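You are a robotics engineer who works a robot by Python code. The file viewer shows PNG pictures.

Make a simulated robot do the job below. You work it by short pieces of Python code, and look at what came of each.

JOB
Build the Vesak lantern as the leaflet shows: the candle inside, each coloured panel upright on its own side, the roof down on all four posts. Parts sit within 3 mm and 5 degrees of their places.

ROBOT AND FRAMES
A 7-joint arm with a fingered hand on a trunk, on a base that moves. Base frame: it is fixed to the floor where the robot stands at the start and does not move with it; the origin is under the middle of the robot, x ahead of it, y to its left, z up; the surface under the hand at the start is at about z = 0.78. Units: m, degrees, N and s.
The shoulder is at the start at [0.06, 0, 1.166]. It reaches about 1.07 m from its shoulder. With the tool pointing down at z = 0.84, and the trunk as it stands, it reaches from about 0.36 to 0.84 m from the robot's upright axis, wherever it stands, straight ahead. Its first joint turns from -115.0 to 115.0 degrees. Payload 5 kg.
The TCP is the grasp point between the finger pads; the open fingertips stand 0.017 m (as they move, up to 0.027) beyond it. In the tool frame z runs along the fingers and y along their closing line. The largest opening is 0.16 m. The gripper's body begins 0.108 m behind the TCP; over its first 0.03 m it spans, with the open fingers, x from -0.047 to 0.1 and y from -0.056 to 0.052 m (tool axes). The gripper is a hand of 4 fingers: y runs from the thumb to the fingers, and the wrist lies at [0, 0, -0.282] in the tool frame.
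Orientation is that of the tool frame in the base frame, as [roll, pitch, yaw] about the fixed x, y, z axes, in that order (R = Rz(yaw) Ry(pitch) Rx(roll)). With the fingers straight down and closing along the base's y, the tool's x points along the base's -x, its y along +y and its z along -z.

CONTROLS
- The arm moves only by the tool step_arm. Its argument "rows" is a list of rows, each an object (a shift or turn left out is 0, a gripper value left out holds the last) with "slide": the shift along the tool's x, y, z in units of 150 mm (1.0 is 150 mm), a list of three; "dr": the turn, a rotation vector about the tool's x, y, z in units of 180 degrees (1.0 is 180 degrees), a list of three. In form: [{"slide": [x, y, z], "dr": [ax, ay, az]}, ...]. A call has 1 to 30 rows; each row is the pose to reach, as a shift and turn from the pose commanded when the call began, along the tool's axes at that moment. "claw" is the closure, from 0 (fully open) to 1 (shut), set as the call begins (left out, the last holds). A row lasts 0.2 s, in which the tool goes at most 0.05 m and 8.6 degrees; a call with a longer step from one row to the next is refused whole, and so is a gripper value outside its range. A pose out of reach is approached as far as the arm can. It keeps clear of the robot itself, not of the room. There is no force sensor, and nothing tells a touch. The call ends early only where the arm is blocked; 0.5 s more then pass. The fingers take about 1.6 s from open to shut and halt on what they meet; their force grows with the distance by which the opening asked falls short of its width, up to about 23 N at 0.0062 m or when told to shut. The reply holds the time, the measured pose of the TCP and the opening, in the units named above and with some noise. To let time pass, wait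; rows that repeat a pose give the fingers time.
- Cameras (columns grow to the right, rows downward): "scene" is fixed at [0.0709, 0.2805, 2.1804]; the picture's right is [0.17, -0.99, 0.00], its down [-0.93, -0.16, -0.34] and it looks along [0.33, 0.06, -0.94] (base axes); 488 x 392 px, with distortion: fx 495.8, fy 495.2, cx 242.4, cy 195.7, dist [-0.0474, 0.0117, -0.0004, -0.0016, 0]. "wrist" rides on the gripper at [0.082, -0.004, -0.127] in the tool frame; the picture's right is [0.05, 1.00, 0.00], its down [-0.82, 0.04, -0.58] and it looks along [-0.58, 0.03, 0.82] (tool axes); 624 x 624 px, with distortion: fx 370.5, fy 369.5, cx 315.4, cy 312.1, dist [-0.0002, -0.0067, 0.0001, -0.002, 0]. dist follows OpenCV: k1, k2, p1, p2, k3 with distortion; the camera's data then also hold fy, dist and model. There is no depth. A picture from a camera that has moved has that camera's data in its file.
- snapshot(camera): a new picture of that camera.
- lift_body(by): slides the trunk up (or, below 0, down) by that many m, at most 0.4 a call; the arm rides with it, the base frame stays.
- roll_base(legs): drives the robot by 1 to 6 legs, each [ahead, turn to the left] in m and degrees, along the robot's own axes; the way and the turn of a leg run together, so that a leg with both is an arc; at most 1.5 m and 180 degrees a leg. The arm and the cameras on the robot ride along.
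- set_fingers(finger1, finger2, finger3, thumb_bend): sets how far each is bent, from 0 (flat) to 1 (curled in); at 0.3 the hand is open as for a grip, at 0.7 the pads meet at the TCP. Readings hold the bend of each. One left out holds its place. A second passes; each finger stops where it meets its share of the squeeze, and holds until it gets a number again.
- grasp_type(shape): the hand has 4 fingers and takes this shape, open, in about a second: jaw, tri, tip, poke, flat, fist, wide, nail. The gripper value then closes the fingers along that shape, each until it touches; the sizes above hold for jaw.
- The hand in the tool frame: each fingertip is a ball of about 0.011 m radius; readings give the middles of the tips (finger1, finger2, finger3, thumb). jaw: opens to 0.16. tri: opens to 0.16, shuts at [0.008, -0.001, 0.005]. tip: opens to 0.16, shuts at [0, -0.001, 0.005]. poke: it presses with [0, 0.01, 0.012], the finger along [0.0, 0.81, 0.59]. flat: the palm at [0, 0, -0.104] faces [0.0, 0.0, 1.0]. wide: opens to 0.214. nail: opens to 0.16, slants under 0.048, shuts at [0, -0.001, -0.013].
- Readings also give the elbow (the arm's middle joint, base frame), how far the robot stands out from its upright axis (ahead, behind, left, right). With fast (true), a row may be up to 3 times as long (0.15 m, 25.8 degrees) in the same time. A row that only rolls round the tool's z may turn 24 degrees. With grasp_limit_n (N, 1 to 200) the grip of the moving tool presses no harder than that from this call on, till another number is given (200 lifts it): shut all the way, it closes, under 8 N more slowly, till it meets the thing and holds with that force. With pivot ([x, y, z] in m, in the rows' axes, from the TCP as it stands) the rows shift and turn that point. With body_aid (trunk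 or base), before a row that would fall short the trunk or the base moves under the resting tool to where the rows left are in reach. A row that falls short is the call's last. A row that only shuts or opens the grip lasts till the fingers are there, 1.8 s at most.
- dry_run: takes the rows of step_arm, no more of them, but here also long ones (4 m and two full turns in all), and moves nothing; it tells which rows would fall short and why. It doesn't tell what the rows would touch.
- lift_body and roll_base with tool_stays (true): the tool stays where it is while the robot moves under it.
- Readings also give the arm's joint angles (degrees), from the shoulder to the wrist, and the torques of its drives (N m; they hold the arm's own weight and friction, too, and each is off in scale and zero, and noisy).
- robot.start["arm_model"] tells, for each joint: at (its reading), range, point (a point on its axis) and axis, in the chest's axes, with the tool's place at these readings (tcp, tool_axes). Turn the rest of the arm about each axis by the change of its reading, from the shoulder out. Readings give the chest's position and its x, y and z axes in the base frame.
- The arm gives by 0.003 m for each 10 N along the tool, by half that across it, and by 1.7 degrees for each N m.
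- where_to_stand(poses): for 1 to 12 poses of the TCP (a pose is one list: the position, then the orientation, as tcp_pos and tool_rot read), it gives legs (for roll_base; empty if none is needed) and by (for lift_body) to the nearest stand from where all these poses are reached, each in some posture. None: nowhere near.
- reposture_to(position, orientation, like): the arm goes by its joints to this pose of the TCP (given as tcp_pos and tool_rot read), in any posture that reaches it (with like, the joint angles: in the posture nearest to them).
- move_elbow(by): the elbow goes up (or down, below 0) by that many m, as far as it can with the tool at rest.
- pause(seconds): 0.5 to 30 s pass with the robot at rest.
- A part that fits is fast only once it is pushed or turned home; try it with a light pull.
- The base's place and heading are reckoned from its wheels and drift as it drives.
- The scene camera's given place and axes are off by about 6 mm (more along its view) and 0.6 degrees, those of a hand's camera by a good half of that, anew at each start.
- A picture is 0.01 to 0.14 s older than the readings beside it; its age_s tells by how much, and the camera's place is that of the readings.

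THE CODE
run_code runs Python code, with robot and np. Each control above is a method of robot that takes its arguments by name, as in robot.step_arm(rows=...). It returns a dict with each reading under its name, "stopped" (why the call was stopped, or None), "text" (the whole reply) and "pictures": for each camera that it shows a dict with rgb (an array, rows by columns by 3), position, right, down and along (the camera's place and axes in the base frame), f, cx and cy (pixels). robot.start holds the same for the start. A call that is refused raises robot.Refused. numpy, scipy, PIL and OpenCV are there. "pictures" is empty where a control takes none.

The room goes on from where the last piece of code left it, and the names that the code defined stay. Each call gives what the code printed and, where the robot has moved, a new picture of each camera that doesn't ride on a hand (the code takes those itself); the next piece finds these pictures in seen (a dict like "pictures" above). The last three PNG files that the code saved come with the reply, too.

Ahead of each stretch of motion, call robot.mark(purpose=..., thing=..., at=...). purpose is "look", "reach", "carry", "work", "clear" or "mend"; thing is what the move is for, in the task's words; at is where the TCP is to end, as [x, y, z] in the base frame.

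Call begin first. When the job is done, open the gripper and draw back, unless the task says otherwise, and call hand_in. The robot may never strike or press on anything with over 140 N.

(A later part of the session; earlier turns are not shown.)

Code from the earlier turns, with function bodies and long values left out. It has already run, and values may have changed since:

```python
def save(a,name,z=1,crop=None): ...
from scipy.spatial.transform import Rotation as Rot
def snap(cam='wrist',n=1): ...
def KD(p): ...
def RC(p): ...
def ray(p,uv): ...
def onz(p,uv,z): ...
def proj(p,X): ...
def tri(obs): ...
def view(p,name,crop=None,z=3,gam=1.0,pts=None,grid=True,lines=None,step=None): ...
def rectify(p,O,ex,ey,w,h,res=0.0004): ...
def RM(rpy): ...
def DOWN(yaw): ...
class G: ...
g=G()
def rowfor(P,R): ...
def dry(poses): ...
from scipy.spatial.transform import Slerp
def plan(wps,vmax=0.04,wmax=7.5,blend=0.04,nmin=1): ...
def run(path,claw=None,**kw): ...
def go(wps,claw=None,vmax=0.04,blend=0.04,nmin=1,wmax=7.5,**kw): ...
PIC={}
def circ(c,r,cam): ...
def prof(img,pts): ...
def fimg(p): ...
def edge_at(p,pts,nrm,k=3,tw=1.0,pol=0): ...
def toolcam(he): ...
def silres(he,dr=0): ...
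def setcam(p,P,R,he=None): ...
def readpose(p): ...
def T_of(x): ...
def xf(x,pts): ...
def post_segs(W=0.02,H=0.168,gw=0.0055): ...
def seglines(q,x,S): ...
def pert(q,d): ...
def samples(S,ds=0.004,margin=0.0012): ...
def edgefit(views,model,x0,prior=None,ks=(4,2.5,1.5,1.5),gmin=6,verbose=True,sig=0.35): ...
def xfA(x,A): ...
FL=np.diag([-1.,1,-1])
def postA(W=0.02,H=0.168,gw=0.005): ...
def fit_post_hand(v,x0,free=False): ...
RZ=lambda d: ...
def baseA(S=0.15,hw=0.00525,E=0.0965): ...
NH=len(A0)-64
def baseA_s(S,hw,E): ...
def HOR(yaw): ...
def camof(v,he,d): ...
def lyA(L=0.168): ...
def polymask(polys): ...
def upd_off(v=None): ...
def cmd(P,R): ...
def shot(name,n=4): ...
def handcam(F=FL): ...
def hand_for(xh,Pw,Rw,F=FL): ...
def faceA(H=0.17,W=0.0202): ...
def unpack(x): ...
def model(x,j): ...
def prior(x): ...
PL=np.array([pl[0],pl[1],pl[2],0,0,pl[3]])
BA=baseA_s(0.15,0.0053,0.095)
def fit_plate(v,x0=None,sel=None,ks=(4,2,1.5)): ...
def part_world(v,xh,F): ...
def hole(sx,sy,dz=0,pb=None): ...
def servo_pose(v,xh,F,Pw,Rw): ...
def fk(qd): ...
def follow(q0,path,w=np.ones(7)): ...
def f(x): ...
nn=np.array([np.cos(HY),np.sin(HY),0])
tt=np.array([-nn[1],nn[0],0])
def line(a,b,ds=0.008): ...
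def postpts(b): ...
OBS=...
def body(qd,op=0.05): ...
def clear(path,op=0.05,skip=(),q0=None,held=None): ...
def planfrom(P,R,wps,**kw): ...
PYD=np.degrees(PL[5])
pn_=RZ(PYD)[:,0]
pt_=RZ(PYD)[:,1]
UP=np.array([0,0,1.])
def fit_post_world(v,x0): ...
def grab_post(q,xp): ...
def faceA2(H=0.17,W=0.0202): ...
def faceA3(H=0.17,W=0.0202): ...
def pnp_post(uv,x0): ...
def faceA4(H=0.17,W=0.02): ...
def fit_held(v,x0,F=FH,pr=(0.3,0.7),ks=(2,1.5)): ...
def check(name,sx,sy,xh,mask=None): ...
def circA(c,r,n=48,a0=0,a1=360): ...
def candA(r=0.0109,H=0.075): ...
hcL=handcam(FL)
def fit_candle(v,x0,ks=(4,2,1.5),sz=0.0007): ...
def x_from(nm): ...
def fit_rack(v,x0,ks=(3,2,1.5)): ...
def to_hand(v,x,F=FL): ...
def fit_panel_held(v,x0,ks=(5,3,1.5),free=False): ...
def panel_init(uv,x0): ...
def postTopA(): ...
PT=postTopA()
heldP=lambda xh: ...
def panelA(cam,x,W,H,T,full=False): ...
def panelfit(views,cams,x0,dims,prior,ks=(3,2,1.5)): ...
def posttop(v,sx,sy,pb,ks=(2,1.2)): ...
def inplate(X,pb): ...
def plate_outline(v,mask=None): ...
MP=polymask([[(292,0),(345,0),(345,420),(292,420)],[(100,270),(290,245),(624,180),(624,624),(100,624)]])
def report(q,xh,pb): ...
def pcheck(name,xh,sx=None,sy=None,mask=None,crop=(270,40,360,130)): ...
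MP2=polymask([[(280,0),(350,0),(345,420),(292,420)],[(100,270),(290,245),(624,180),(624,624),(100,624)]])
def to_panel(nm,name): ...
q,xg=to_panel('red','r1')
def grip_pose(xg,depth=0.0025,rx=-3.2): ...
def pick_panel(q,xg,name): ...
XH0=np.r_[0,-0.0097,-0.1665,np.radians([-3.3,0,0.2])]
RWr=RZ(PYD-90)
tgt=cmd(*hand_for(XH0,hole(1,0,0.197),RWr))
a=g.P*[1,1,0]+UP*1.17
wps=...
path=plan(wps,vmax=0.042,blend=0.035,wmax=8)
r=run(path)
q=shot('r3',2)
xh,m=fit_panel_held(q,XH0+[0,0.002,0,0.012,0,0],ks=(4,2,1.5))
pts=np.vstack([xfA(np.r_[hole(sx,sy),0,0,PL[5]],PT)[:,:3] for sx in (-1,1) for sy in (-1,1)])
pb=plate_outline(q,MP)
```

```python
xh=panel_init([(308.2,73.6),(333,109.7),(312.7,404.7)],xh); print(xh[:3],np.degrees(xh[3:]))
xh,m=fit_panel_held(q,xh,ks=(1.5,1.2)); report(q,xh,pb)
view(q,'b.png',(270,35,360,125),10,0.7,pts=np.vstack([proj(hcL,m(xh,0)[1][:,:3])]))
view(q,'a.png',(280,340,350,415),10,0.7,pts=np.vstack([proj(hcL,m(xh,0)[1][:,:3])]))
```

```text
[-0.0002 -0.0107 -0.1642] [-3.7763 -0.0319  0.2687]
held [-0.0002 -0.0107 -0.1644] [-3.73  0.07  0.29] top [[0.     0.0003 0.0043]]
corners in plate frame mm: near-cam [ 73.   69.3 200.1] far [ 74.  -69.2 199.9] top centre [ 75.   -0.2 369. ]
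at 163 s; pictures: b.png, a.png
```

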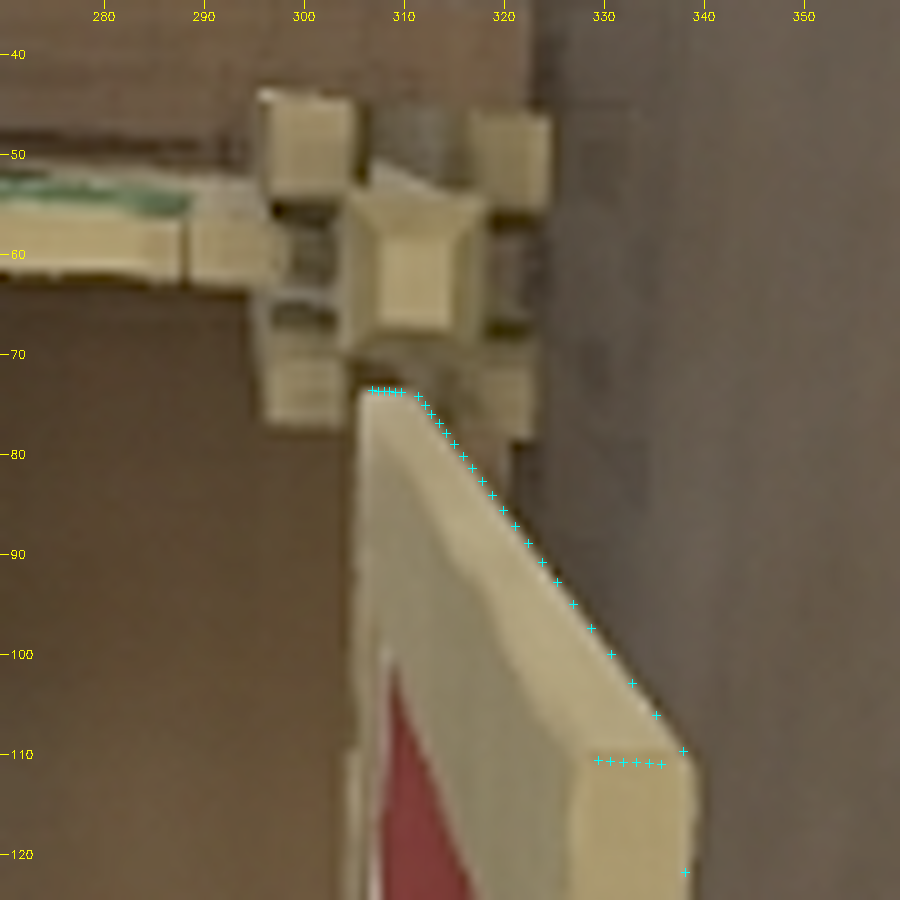

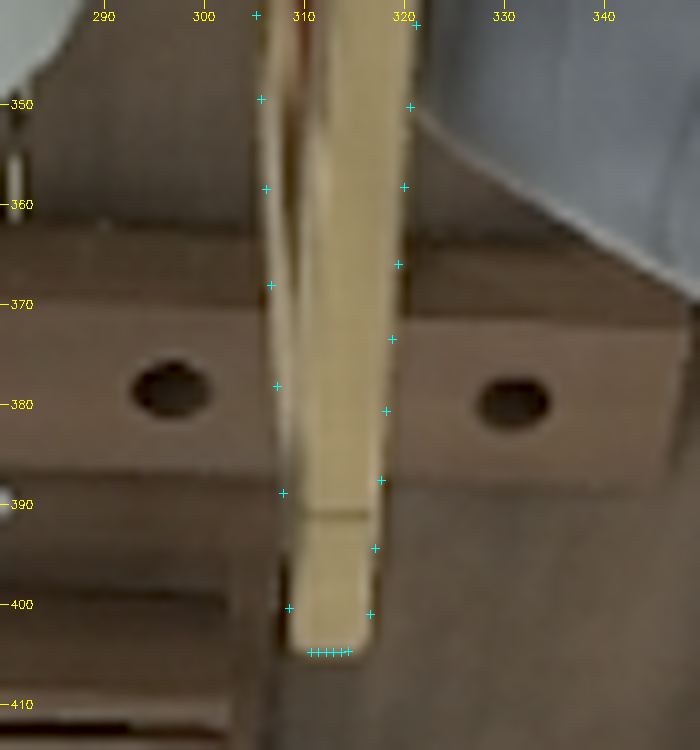

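```python
d=pn_*0.0013
r=go([(g.P+d-UP*0.006,g.R),(g.P+d-UP*0.025,g.R)],vmax=0.007,blend=0.003)
q,xh,pb=pcheck('r4',xh,1,1)
```

```text
t 164.0 cmd [0.534  0.6009 1.1408] err mm [-0.1  0.7 -0.2] deg [0.08 0.25 0.25] w 0.0023 stopped None
r4 at [0.534  0.6013 1.1408] off mm [0.  0.3 0. ] deg [0.11 0.22 0.3 ]
held [-0.0001 -0.0106 -0.1644] [-3.71  0.06  0.3 ] top [[0.0001 0.0003 0.0042]]
n [39] med abs px [0.12]
plate [ 0.9 -0.9 -0.7] [1.37, -28.81, 2.66, -14.13, 0.27, -0.02, 0.27]
post top [ 74.7  75.3 170. ]
corners in plate frame mm: near-cam [ 74.8  69.  174.9] far [ 76.  -69.5 174.6] top centre [ 76.8  -0.5 343.7]
at 164 s; pictures: scene, r4.png
```

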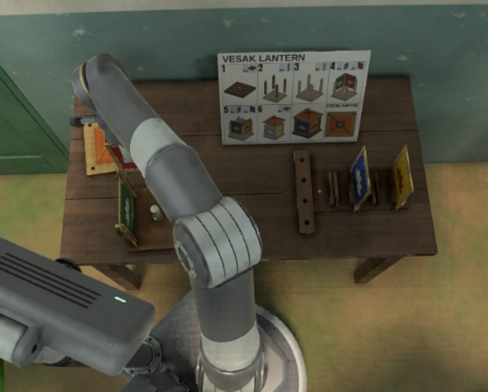

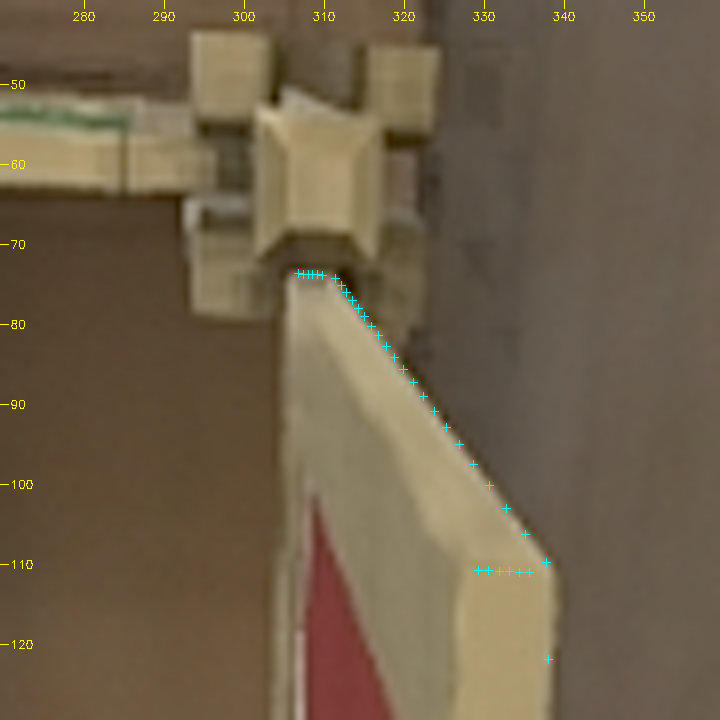

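```python
def top_of(q,xh,pb):
    Pw,Rw=part_world(q,xh,FL); return inplate(Pw+Rw@[0,0,0.169],pb)/1000
def slide_in(name,q,xh,pb,goal):
    z0=xf(xh,[0,0,0.169])[0,2]
    e=(np.r_[goal,0]-top_of(q,xh,pb))*[1,1,0]; d=RZ(PYD)@e
    r=go([(g.P+d*0.2-UP*0.025,g.R)],vmax=0.008)
    q,xh,pb=pcheck(name+'a',xh)
    assert abs(xf(xh,[0,0,0.169])[0,2]-z0)<0.0015, 'slipped'
    t_=top_of(q,xh,pb); d=RZ(PYD)@((np.r_[goal,0]-t_)*[1,1,0])*0.8; h=t_[2]-0.169
    r=go([(g.P+d-UP*0.06,g.R),(g.P+d-UP*(h-0.011),g.R)],vmax=0.022,blend=0.02)
    q,xh,pb=pcheck(name+'b',xh,None,None,MP2,crop=(260,30,400,170))
    assert abs(xf(xh,[0,0,0.169])[0,2]-z0)<0.002, 'slipped'
    return q,xh,pb
def seat(name,q,xh,pb,goal,nm):
    t_=top_of(q,xh,pb); d=RZ(PYD)@((np.r_[goal,0]-t_)*[1,1,0])*0.6; h=t_[2]-0.169
    r=go([(g.P+d-UP*(h+0.0025),g.R)],vmax=0.007); print(r['joint torques'])
    robot.mark(purpose='clear',thing=nm+' panel',at=(g.P+UP*0.07).round(3).tolist())
    r=run([(g.P,g.R)]*2,claw=0.875)
    q=shot(name,2); view(q,'a.png',None,2,0.7); return q
q,xh,pb=slide_in('r5',q,xh,pb,[0.075,0])
q=seat('r6',q,xh,pb,[0.075,0],'red')
```

```text
t 165.4 cmd [0.5336 0.601  1.1158] err mm [-1.3  0.1 -0.5] deg [-0.02  0.22 -0.25] w 0.0023 stopped None
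r5a at [0.5318 0.6013 1.1146] off mm [-1.8  0.4 -1.2] deg [ 0.07  0.27 -0.26]
held [ 0.0007 -0.0096 -0.1648] [-3.35 -0.17  0.2 ] top [[0.0002 0.0003 0.0039]]
n [39] med abs px [0.1]
plate [-0.4 -0.6 -0.7] [1.19, -28.98, 2.81, -13.88, 0.26, -0.1, 0.22]
corners in plate frame mm: near-cam [ 75.4  68.2 148. ] far [ 75.2 -70.3 148.5] top centre [ 75.8  -0.5 317.2]
t 167.8 cmd [0.5329 0.6012 0.9786] err mm [-2.5  1.8  0.3] deg [ 0.    0.13 -0.25] w 0.0023 stopped None
r5b at [0.5315 0.6023 0.9783] off mm [-1.4  1.1 -0.3] deg [ 0.06  0.13 -0.24]
held [ 0.0012 -0.0096 -0.1653] [-3.34 -0.13  0.22] top [[0.0008 0.0003 0.0034]]
n [25] med abs px [0.09]
plate [ 0.8 -0.8  0. ] [1.74, -31.6, 3.39, -11.43, 0.3, -0.17, 0.17]
corners in plate frame mm: near-cam [74.6 69.1 10.5] far [ 74.4 -69.4  10.9] top centre [ 74.6   0.4 179.7]
t 168.9 cmd [0.5332 0.601  0.9654] err mm [-1.2  1.3 -2. ] deg [ 0.08  0.25 -0.25] w 0.0023 stopped None
[1.29, -32.2, 3.04, -11.82, 0.31, -0.04, 0.16]
t 170.3 cmd [0.5332 0.601  0.9654] err mm [-1.2  1.2 -1.9] deg [ 0.08  0.25 -0.25] w 0.0205 stopped None
r6 at [0.5318 0.6016 0.9645] off mm [-1.3  0.6 -0.9] deg [ 0.09  0.23 -0.26]
at 170 s; pictures: scene, r5a.png, r5b.png, a.png
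```

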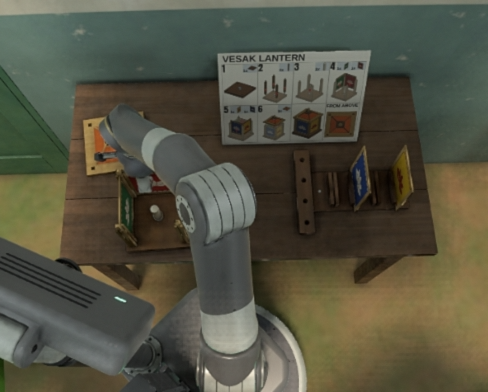

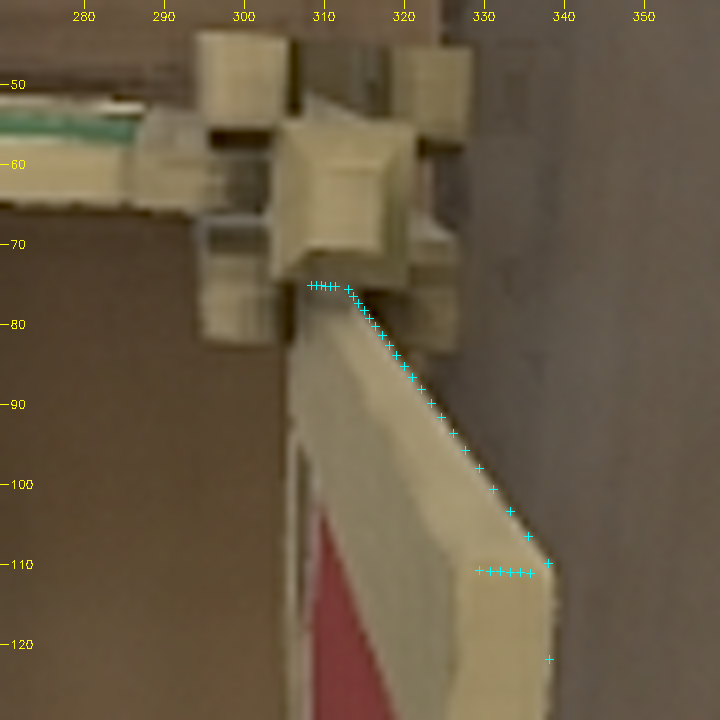

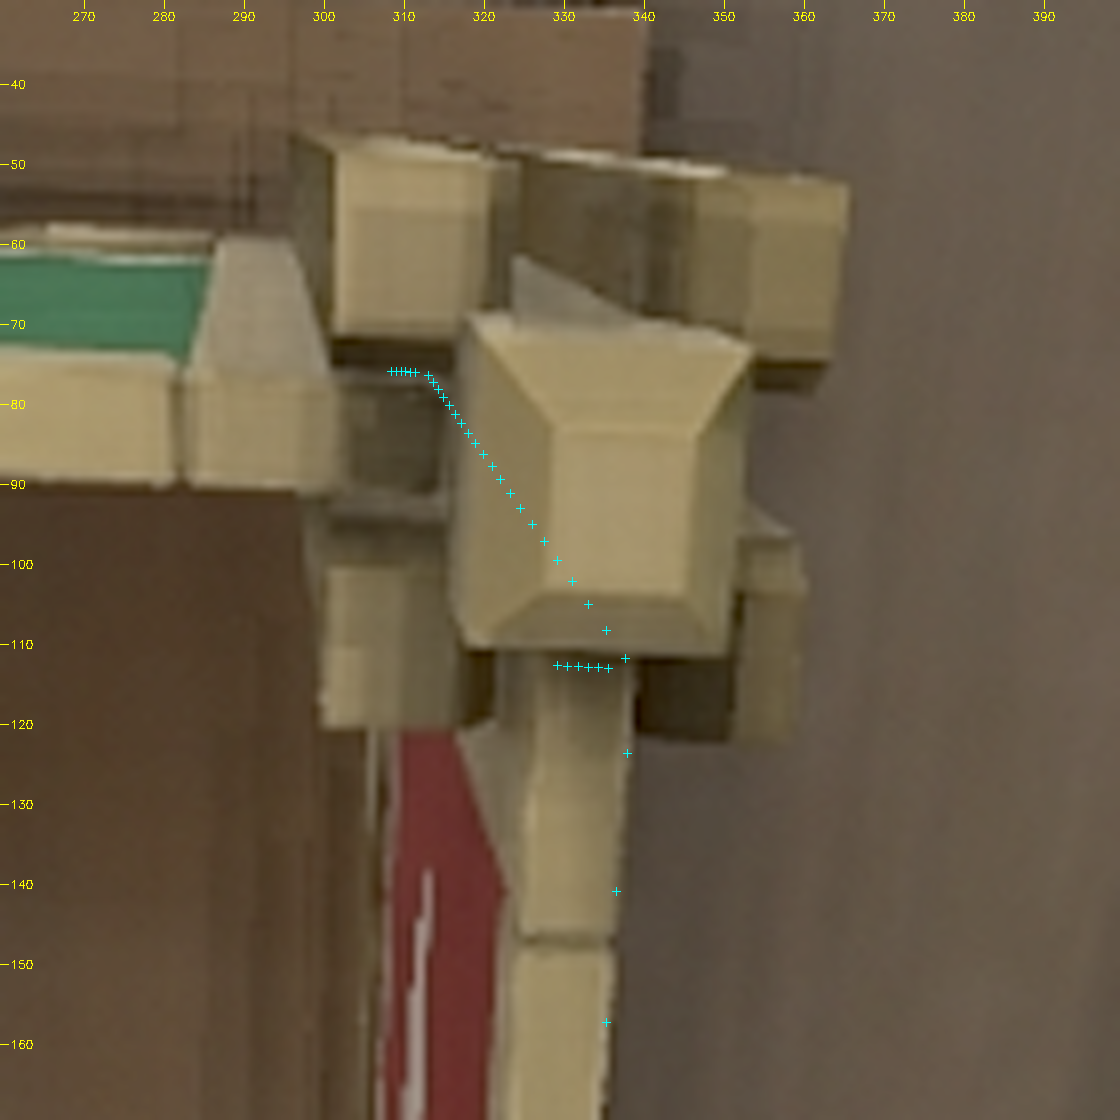

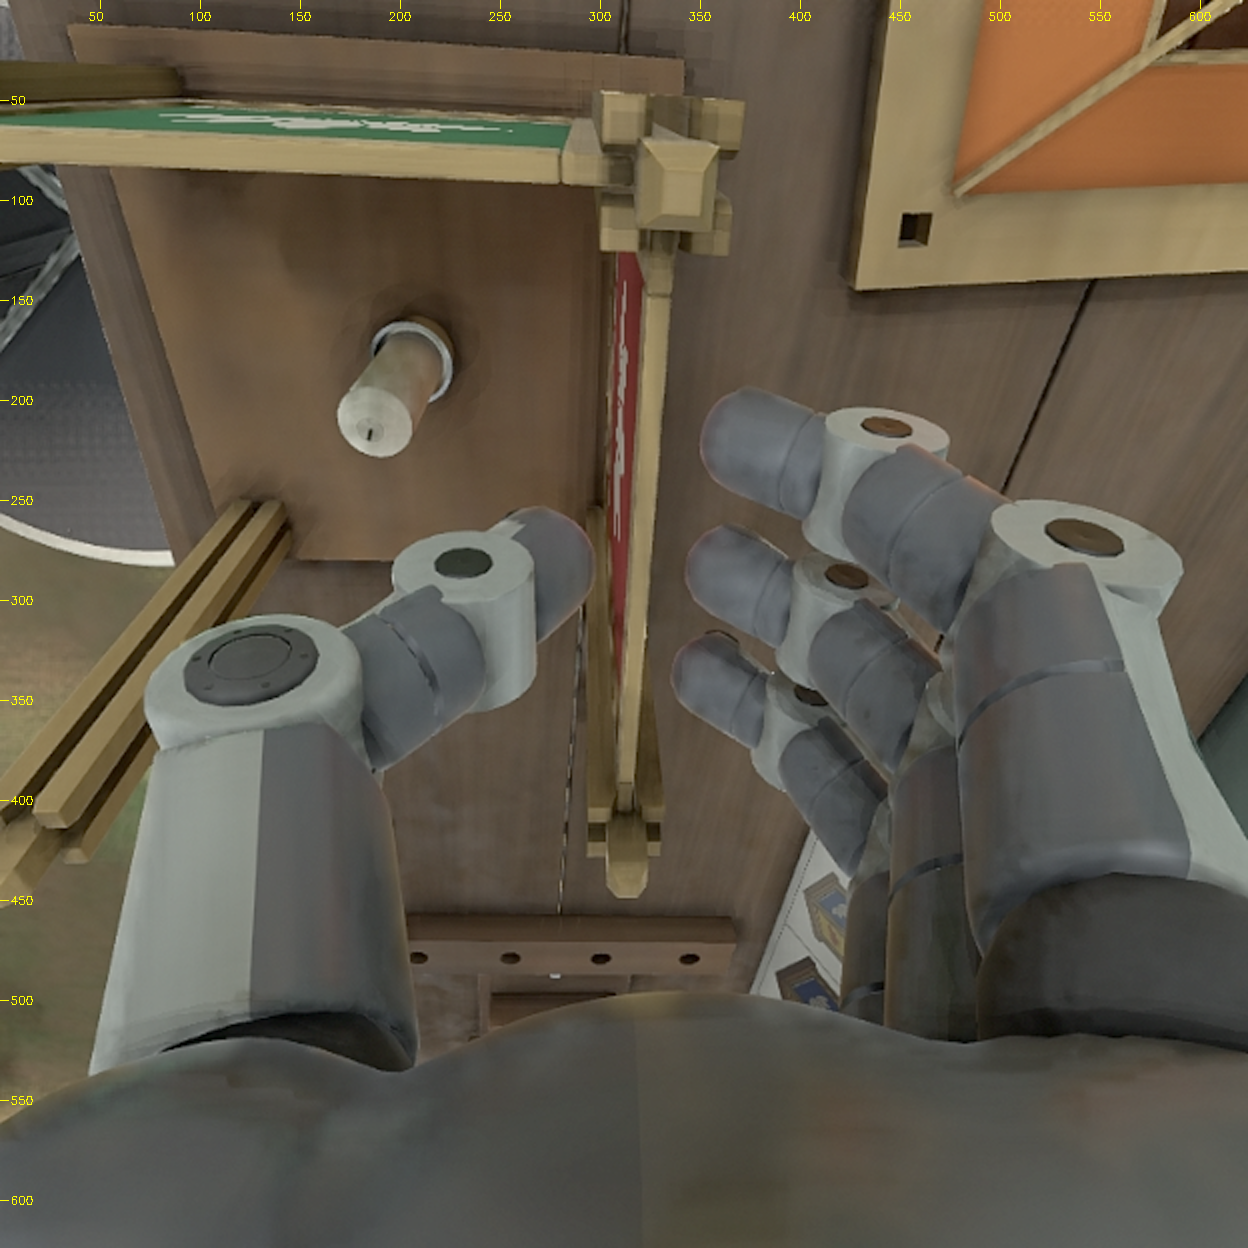

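```python
OBS['redL']=np.vstack([line(hole(1,-0.9,z),hole(1,0.9,z)) for z in np.arange(0,0.171,0.017)])
q,xg=to_panel('yellow','y1')
```

```text
21 rows; {'FL': (0.025, 'fing', 0), 'yellow': (0.016, 'fing', 20), 'FR': (0.025, 'fing', 0), 'greenL': (0.043, 'fing', 0), 'redL': (0.003, 'fing', 0), 'axis': (0.464, 5)}
  end q [  16.   55.   35.   60.  -53.   88. -147.] elbow [0.308 0.048 1.36 ] limit margin [ 69.  38. 106.  37. 111.  74.  25.]
t 174.9 cmd [ 0.6609 -0.086   0.992 ] err mm [-2.   3.8 -4.3] deg [ 0.13  0.24 -0.05] w 0.0206 stopped None
[15.9, 55.3, 34.6, 61.4, -51.9, 86.9, -146.4]
y1 at [ 0.6591 -0.0832  0.9877] off mm [-1.8  2.8 -4.3] deg [ 0.11  0.24 -0.09]
top [[ 0.6599 -0.0857  0.9548]] was [[ 0.6595 -0.0855  0.9545]] [-1.7007 -0.3411 10.8829]
at 175 s; pictures: scene, a.png
```

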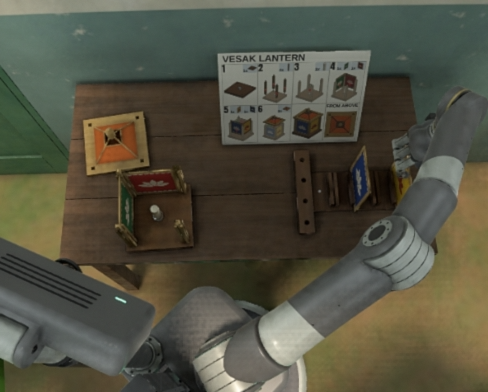

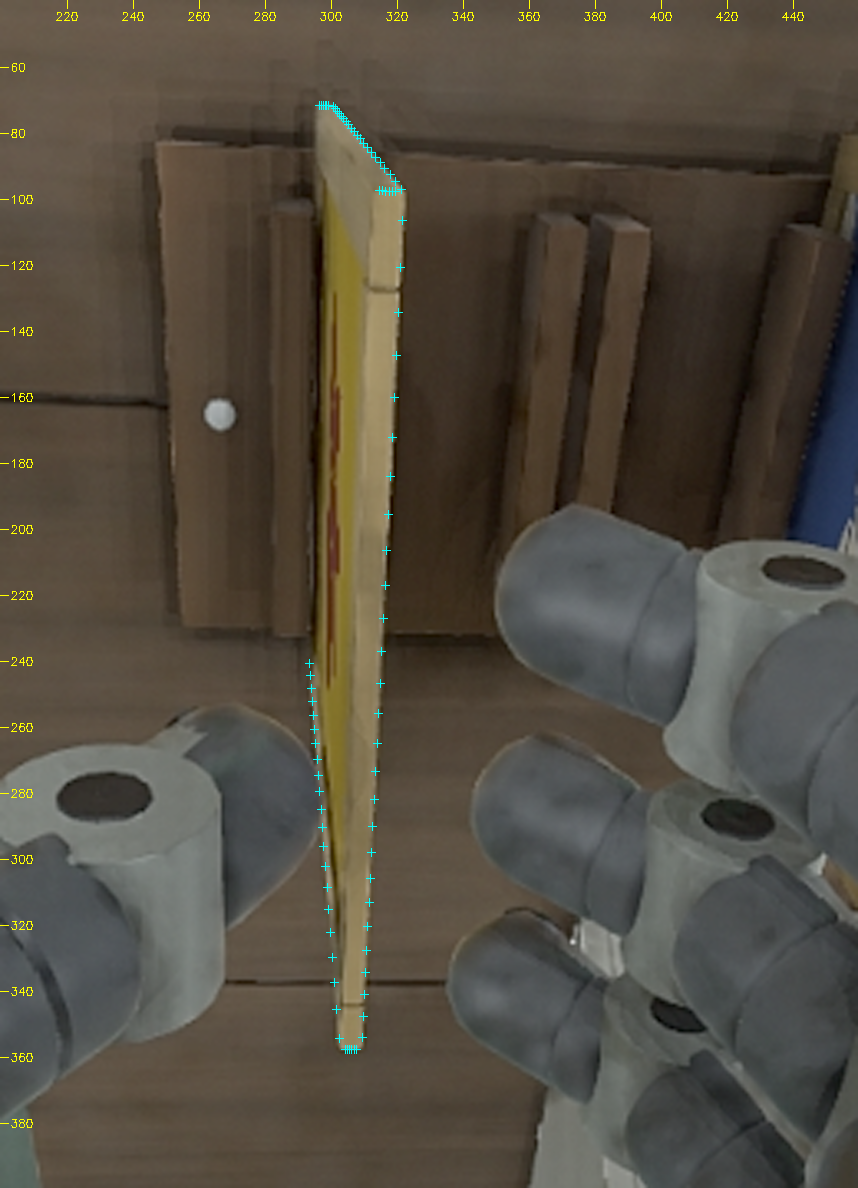

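```python
g.off=np.array([-0.0016,0.0012,-0.0022])
q=pick_panel(q,xg,'y2')
del OBS['yellow']
XH0=np.r_[0,-0.010,-0.1655,np.radians([-3.5,0,0.2])]
g.off=np.array([-0.0008,0.0015,0.0]); g.offR=Rot.from_rotvec(np.radians([0.05,0.15,-0.1])).as_matrix()
tgt=cmd(*hand_for(XH0,hole(0,-1,0.197),RZ(PYD)))
a=g.P*[1,1,0]+UP*1.155-nn*0.02+tt*0.035
wps=[(g.P+UP*0.045,g.R),(a,g.R),(tgt[0]+UP*0.02-pt_*0.03,tgt[1]),tgt]
path=plan(wps,vmax=0.042,blend=0.035,wmax=8); clear(path,op=0.004,held=heldP(XH0)); print(dry(path)[:60])
```

```text
t 176.3 cmd [ 0.6614 -0.0864  0.9546] err mm [-1.3  0.4 -1.4] deg [0.19 0.36 0.03] w 0.0206 stopped None
y2 at [ 0.6604 -0.0855  0.9529] off mm [-1.   0.9 -1.7] deg [0.19 0.39 0.02]
top in hand [-0.0004 -0.0008  0.0022] [-4.9225 -0.1826  0.0479]
t 178.2 cmd [ 0.6614 -0.0864  0.9543] err mm [-1.3  1.7 -0.9] deg [0.19 0.36 0.03] w 0.0009 stopped None
[[0.0303, 0.0105, 0.0065], [-0.0003, 0.0109, 0.0061], [-0.0308, 0.0102, 0.0065], [0.0004, -0.0122, 0.0045]]
y2c at [ 0.6602 -0.0857  0.9533] off mm [-1.3  0.7 -1. ] deg [0.18 0.3  0.06]
22 rows; {'blue': (0.037, 'held', 7), 'NR': (0.012, 'held', 21), 'FR': (0.011, 'held', 21), 'redL': (0.027, 'held', 21), 'table': (0.014, 'held', 0), 'axis': (0.405, 19)}
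  end q [ -3.   8.  63. 107. -27.  81. -95.] elbow [0.157 0.29  1.548] limit margin [ 93.  22.  84.  40. 111.  61.  18.]
every row is in reach
fingertips at the last pose, as now be
at 178 s; pictures: scene, a.png
```

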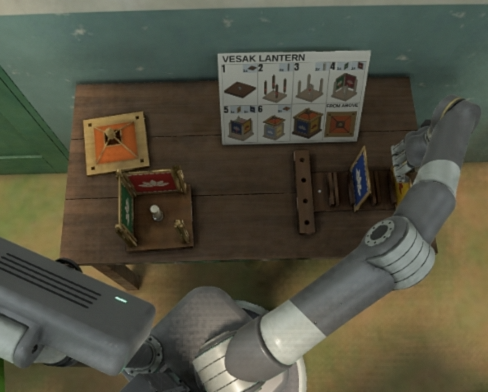

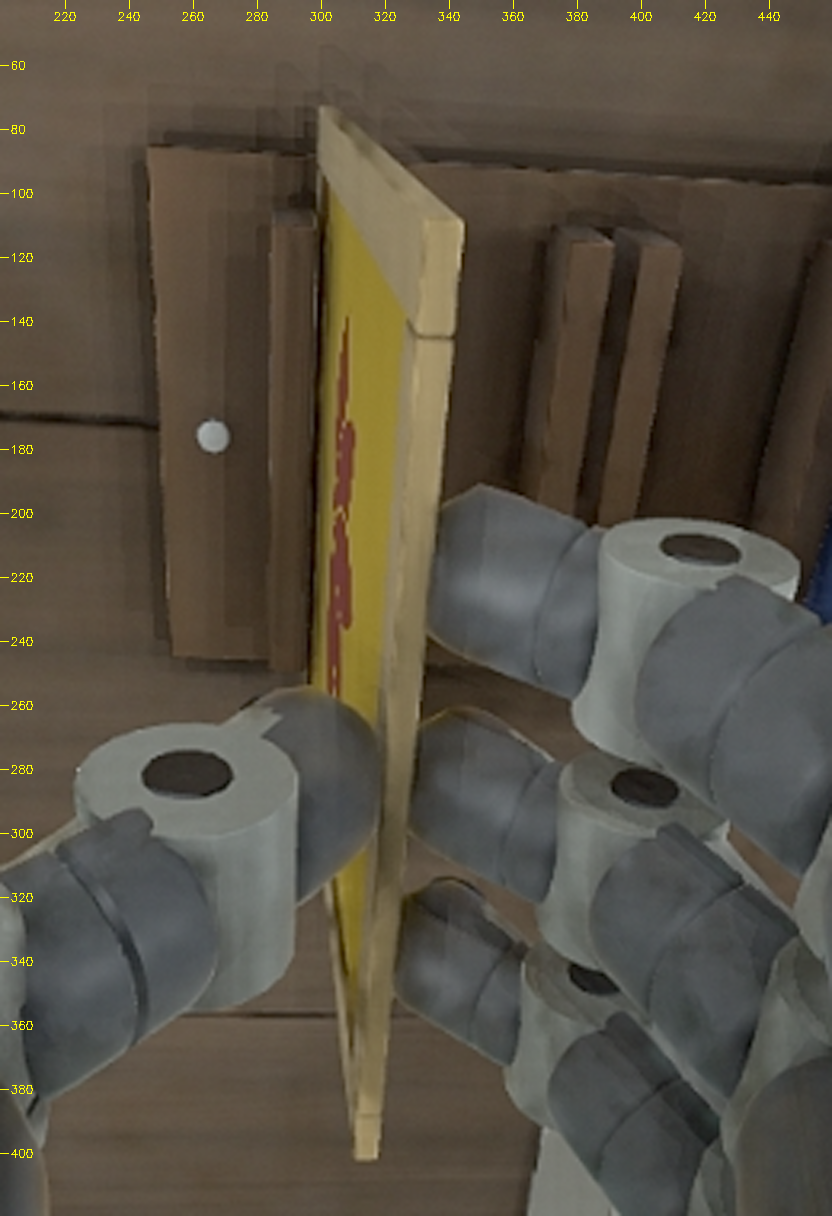

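```python
robot.mark(purpose='carry',thing='yellow panel',at=hole(0,-1,0.167).round(3).tolist())
r=run(path); print(r['joint angles'],r['fingertips'])
q=shot('y3',2)
MPR=polymask([[(292,0),(345,0),(345,420),(292,420)],[(100,270),(290,245),(330,190),(624,180),(624,624),(100,624)]])
pts=np.vstack([xfA(np.r_[hole(sx,sy),0,0,PL[5]],PT)[:,:3] for sx in (-1,1) for sy in (-1,1)])
view(q,'a.png',(200,0,600,420),3,0.7,pts=np.vstack([proj(q,pts)[::2],proj(q,xfA(PL,BA)[NH:,:3])]))
view(q,'b.png',(270,35,360,125),10,0.7)
view(q,'c.png',(290,370,340,415),10,0.7)
```

```text
t 183.0 cmd [0.4772 0.5098 1.1648] err mm [-0.7  1.3 -1. ] deg [-0.17  0.2   0.05] w 0.0009 stopped None
[-3.6, 8.0, 63.0, 107.6, -27.2, 80.3, -94.3] [[0.0303, 0.0105, 0.0065], [-0.0003, 0.0109, 0.0061], [-0.0308, 0.0102, 0.0065], [0.0004, -0.0122, 0.0045]]
y3 at [0.4765 0.5106 1.1642] off mm [-0.7  0.7 -0.6] deg [-0.18  0.18  0.06]
at 183 s; pictures: scene, a.png, b.png, c.png
```

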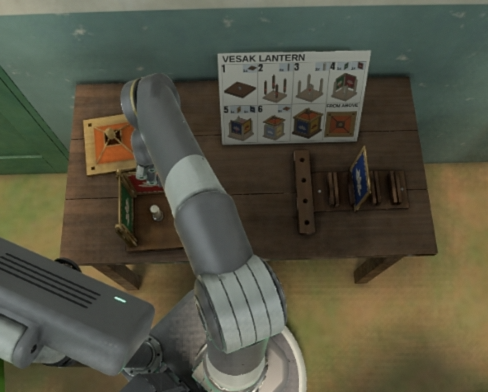

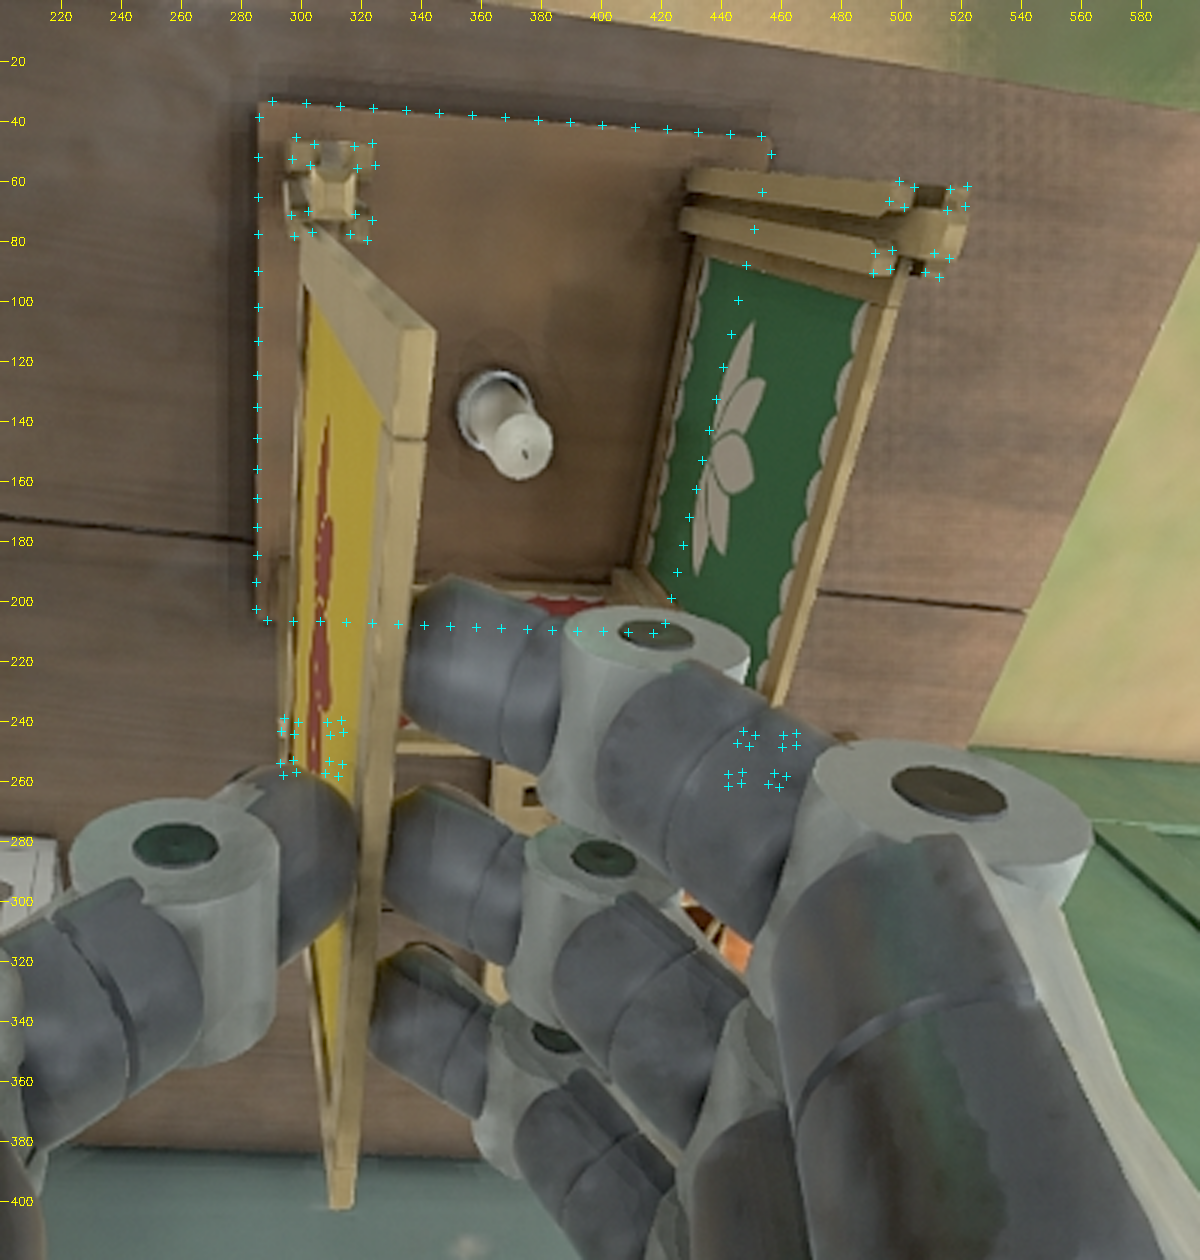

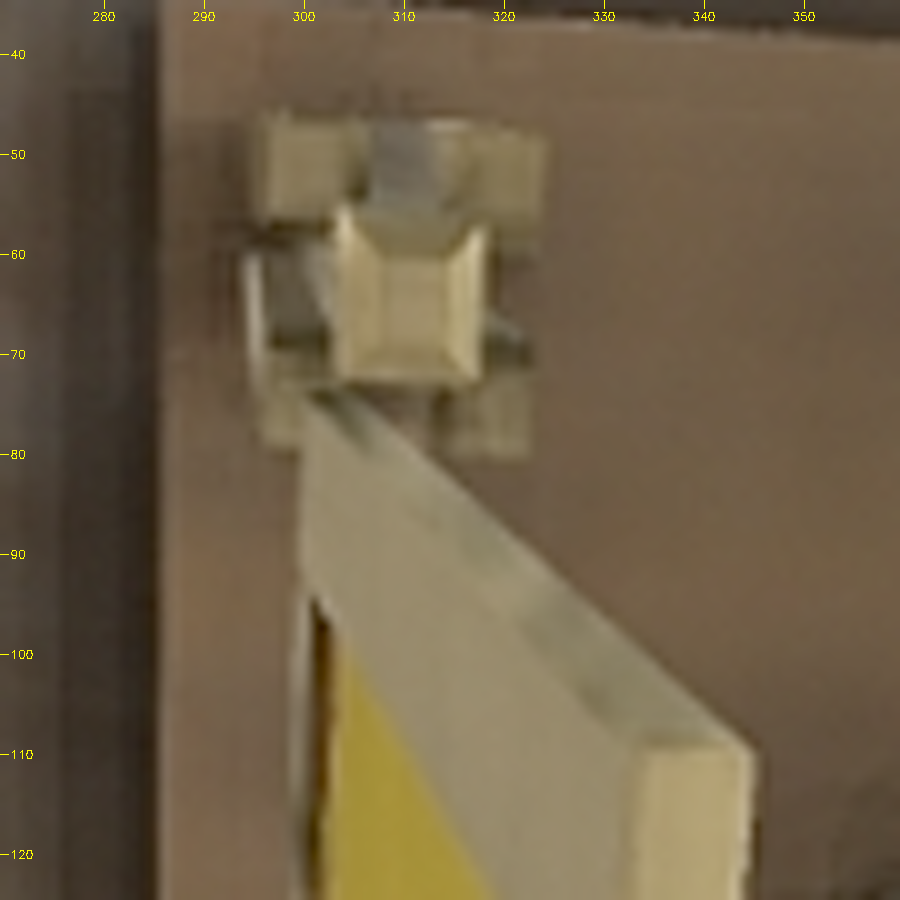

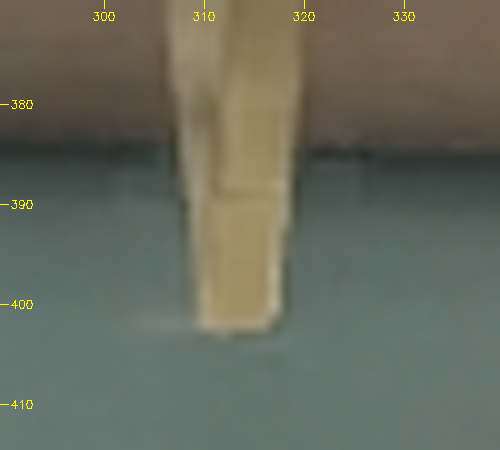

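```python
xh=panel_init([(302.5,73.3),(339,109.3),(313.5,402.8)],XH0); print(xh[:3],np.degrees(xh[3:]))
xh,m=fit_panel_held(q,xh,ks=(1.5,1.2))
MPR=polymask([[(292,60),(350,60),(345,420),(292,420)],[(100,270),(290,245),(330,190),(425,150),(440,52),(624,52),(624,624),(100,624)]])
pb=plate_outline(q,MPR); print('plate',(pb[:3]-PL[:3])*1000,np.degrees(pb[5]-PL[5])); print('NR',inplate(posttop(q,-1,-1,pb),pb)); report(q,xh,pb)
RWp=RZ(np.degrees(pb[5]))
r=go([servo_pose(q,xh,FL,hole(0,-1,0.1935,pb),RWp)],vmax=0.007,wmax=1.2)
q,xh,pb=pcheck('y4',xh,-1,-1,MPR)
```

```text
[-0.0001 -0.0154 -0.1651] [-5.7604 -0.059  -0.3669]
held [ 0.0009 -0.0146 -0.1659] [-5.45 -0.34 -0.48] top [[-0.0001  0.0014  0.0023]]
n [34] med abs px [0.1]
plate [ 0.398   0.0038 -0.206 ] 0.038484522629139824
NR [-74.9 -75.5 170. ]
corners in plate frame mm: near-cam [-69.1 -80.2 195.6] far [ 69.4 -81.6 196.2] top centre [ -0.6 -74.5 364.8]
t 184.0 cmd [0.4779 0.5096 1.1625] err mm [-0.1  2.7  0.3] deg [ 0.17 -0.19 -0.13] w 0.0008 stopped None
y4 at [0.4786 0.5112 1.1629] off mm [0.7 1.7 0.4] deg [ 0.07 -0.2  -0.09]
held [ 0.0001 -0.0159 -0.1654] [-5.91 -0.08 -0.43] top [[-0.0002  0.0015  0.0027]]
n [34] med abs px [0.09]
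plate [1.7 0.5 0.1] [0.93, -13.91, 0.97, -14.2, 0.71, 0.14, 0.15]
post top [-74.9 -75.2 170. ]
corners in plate frame mm: near-cam [-68.6 -75.4 194.4] far [ 69.9 -75.5 194.9] top centre [  0.1 -74.6 363.7]
at 184 s; pictures: scene, y4.png
```

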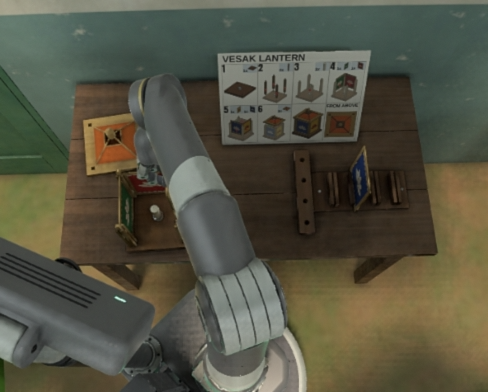

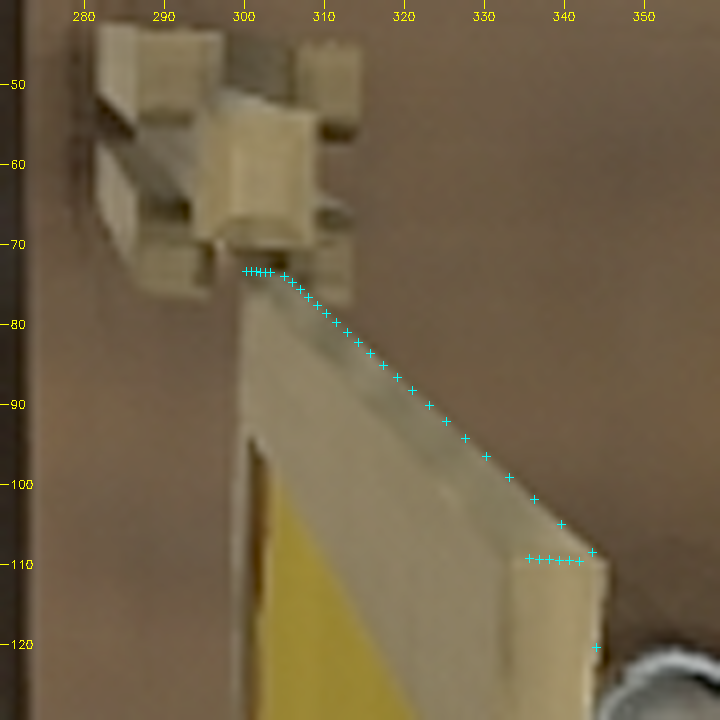

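```python
def slide_in(name,q,xh,pb,goal,M1,M2,d0=np.zeros(3)):
    z0=xf(xh,[0,0,0.169])[0,2]; h=top_of(q,xh,pb)[2]-0.169
    r=go([(g.P+d0-UP*0.004,g.R),(g.P+d0-UP*(h-0.150),g.R)],vmax=0.009,blend=0.003)
    q,xh,pb=pcheck(name+'a',xh,None,None,M1)
    assert abs(xf(xh,[0,0,0.169])[0,2]-z0)<0.0017, 'slipped'
    t_=top_of(q,xh,pb); d=RZ(PYD)@((np.r_[goal,0]-t_)*[1,1,0])*0.7; h=t_[2]-0.169
    r=go([(g.P+d-UP*0.06,g.R),(g.P+d-UP*(h-0.011),g.R)],vmax=0.022,blend=0.02)
    q,xh,pb=pcheck(name+'b',xh,None,None,M2,crop=(260,30,400,170))
    assert abs(xf(xh,[0,0,0.169])[0,2]-z0)<0.002, 'slipped'
    return q,xh,pb
MPR2=polymask([[(280,42),(380,45),(345,420),(292,420)],[(100,270),(290,245),(330,190),(460,150),(490,62),(624,62),(624,624),(100,624)]])
q,xh,pb=slide_in('y5',q,xh,pb,[0,-0.075],MPR,MPR2,d0=-pn_*0.0004)
q=seat('y6',q,xh,pb,[0,-0.075],'yellow')
```

```text
t 185.7 cmd [0.4775 0.5095 1.1178] err mm [-1.5  2.3 -0.1] deg [ 0.15 -0.09 -0.13] w 0.0 stopped None
y5a at [0.4771 0.511  1.1175] off mm [-0.5  1.6 -0.3] deg [ 0.1  -0.12 -0.07]
held [ 0.0023 -0.0185 -0.1687] [-6.92 -0.78 -1.49] top [[-0.      0.0018 -0.0009]]
n [34] med abs px [0.17]
plate [0.1 0.6 0.1] [1.28, -15.64, 1.16, -13.77, 0.7, 0.08, 0.1]
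corners in plate frame mm: near-cam [-66.5 -76.6 144.6] far [ 72.  -79.2 146.6] top centre [  0.4 -74.2 314.5]
Traceback (most recent call last):
  File "code84", line 13, in <module>
    q,xh,pb=slide_in('y5',q,xh,pb,[0,-0.075],MPR,MPR2,d0=-pn_*0.0004)
            ~~~~~~~~^^^^^^^^^^^^^^^^^^^^^^^^^^^^^^^^^^^^^^^^^^^^^^^^^
  File "code84", line 6, in slide_in
    assert abs(xf(xh,[0,0,0.169])[0,2]-z0)<0.0017, 'slipped'
           ^^^^^^^^^^^^^^^^^^^^^^^^^^^^^^^^^^^^^^
AssertionError: slipped
at 186 s; pictures: scene, y5a.png
```

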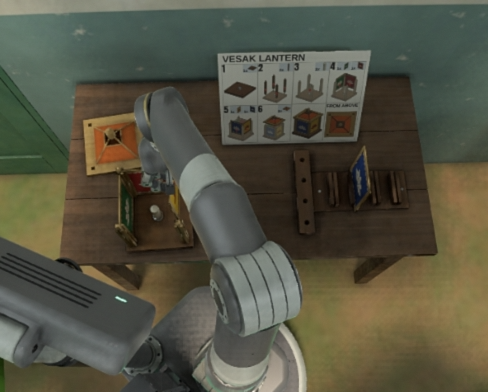

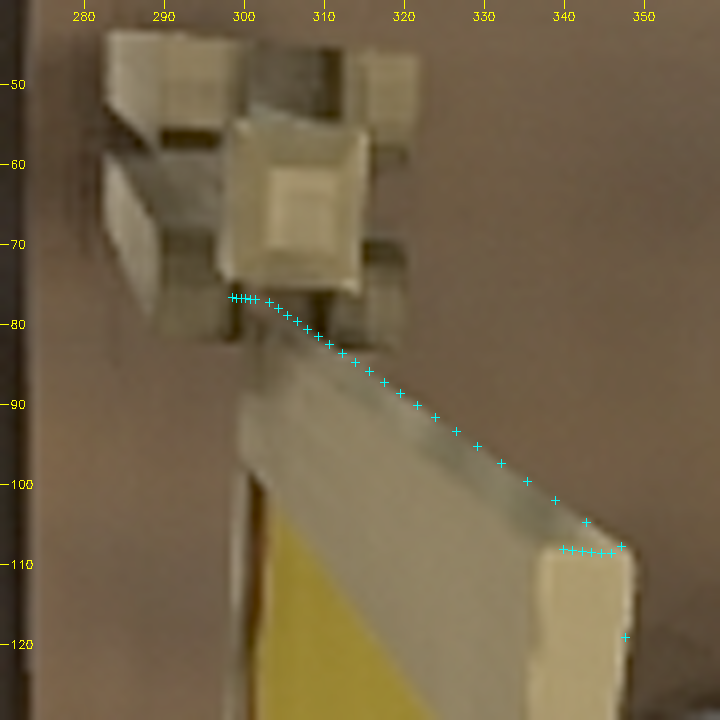

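```python
q=PIC['y5a']; print(g.last['fingertips'],g.last['bend'])
view(q,'a.png',(220,30,480,420),3.2,0.7)
view(PIC['y4'],'b.png',(220,30,480,420),3.2,0.7)
S=snap('scene',6); view(S,'c.png',(105,140,215,260),9,0.7)
```

```text
[[0.0303, 0.0121, 0.006], [-0.0003, 0.0109, 0.0061], [-0.0303, 0.0099, 0.0058], [0.0004, -0.0122, 0.0045]] [0.69, 0.7, 0.7, 0.7]
at 186 s; pictures: a.png, b.png, c.png
```

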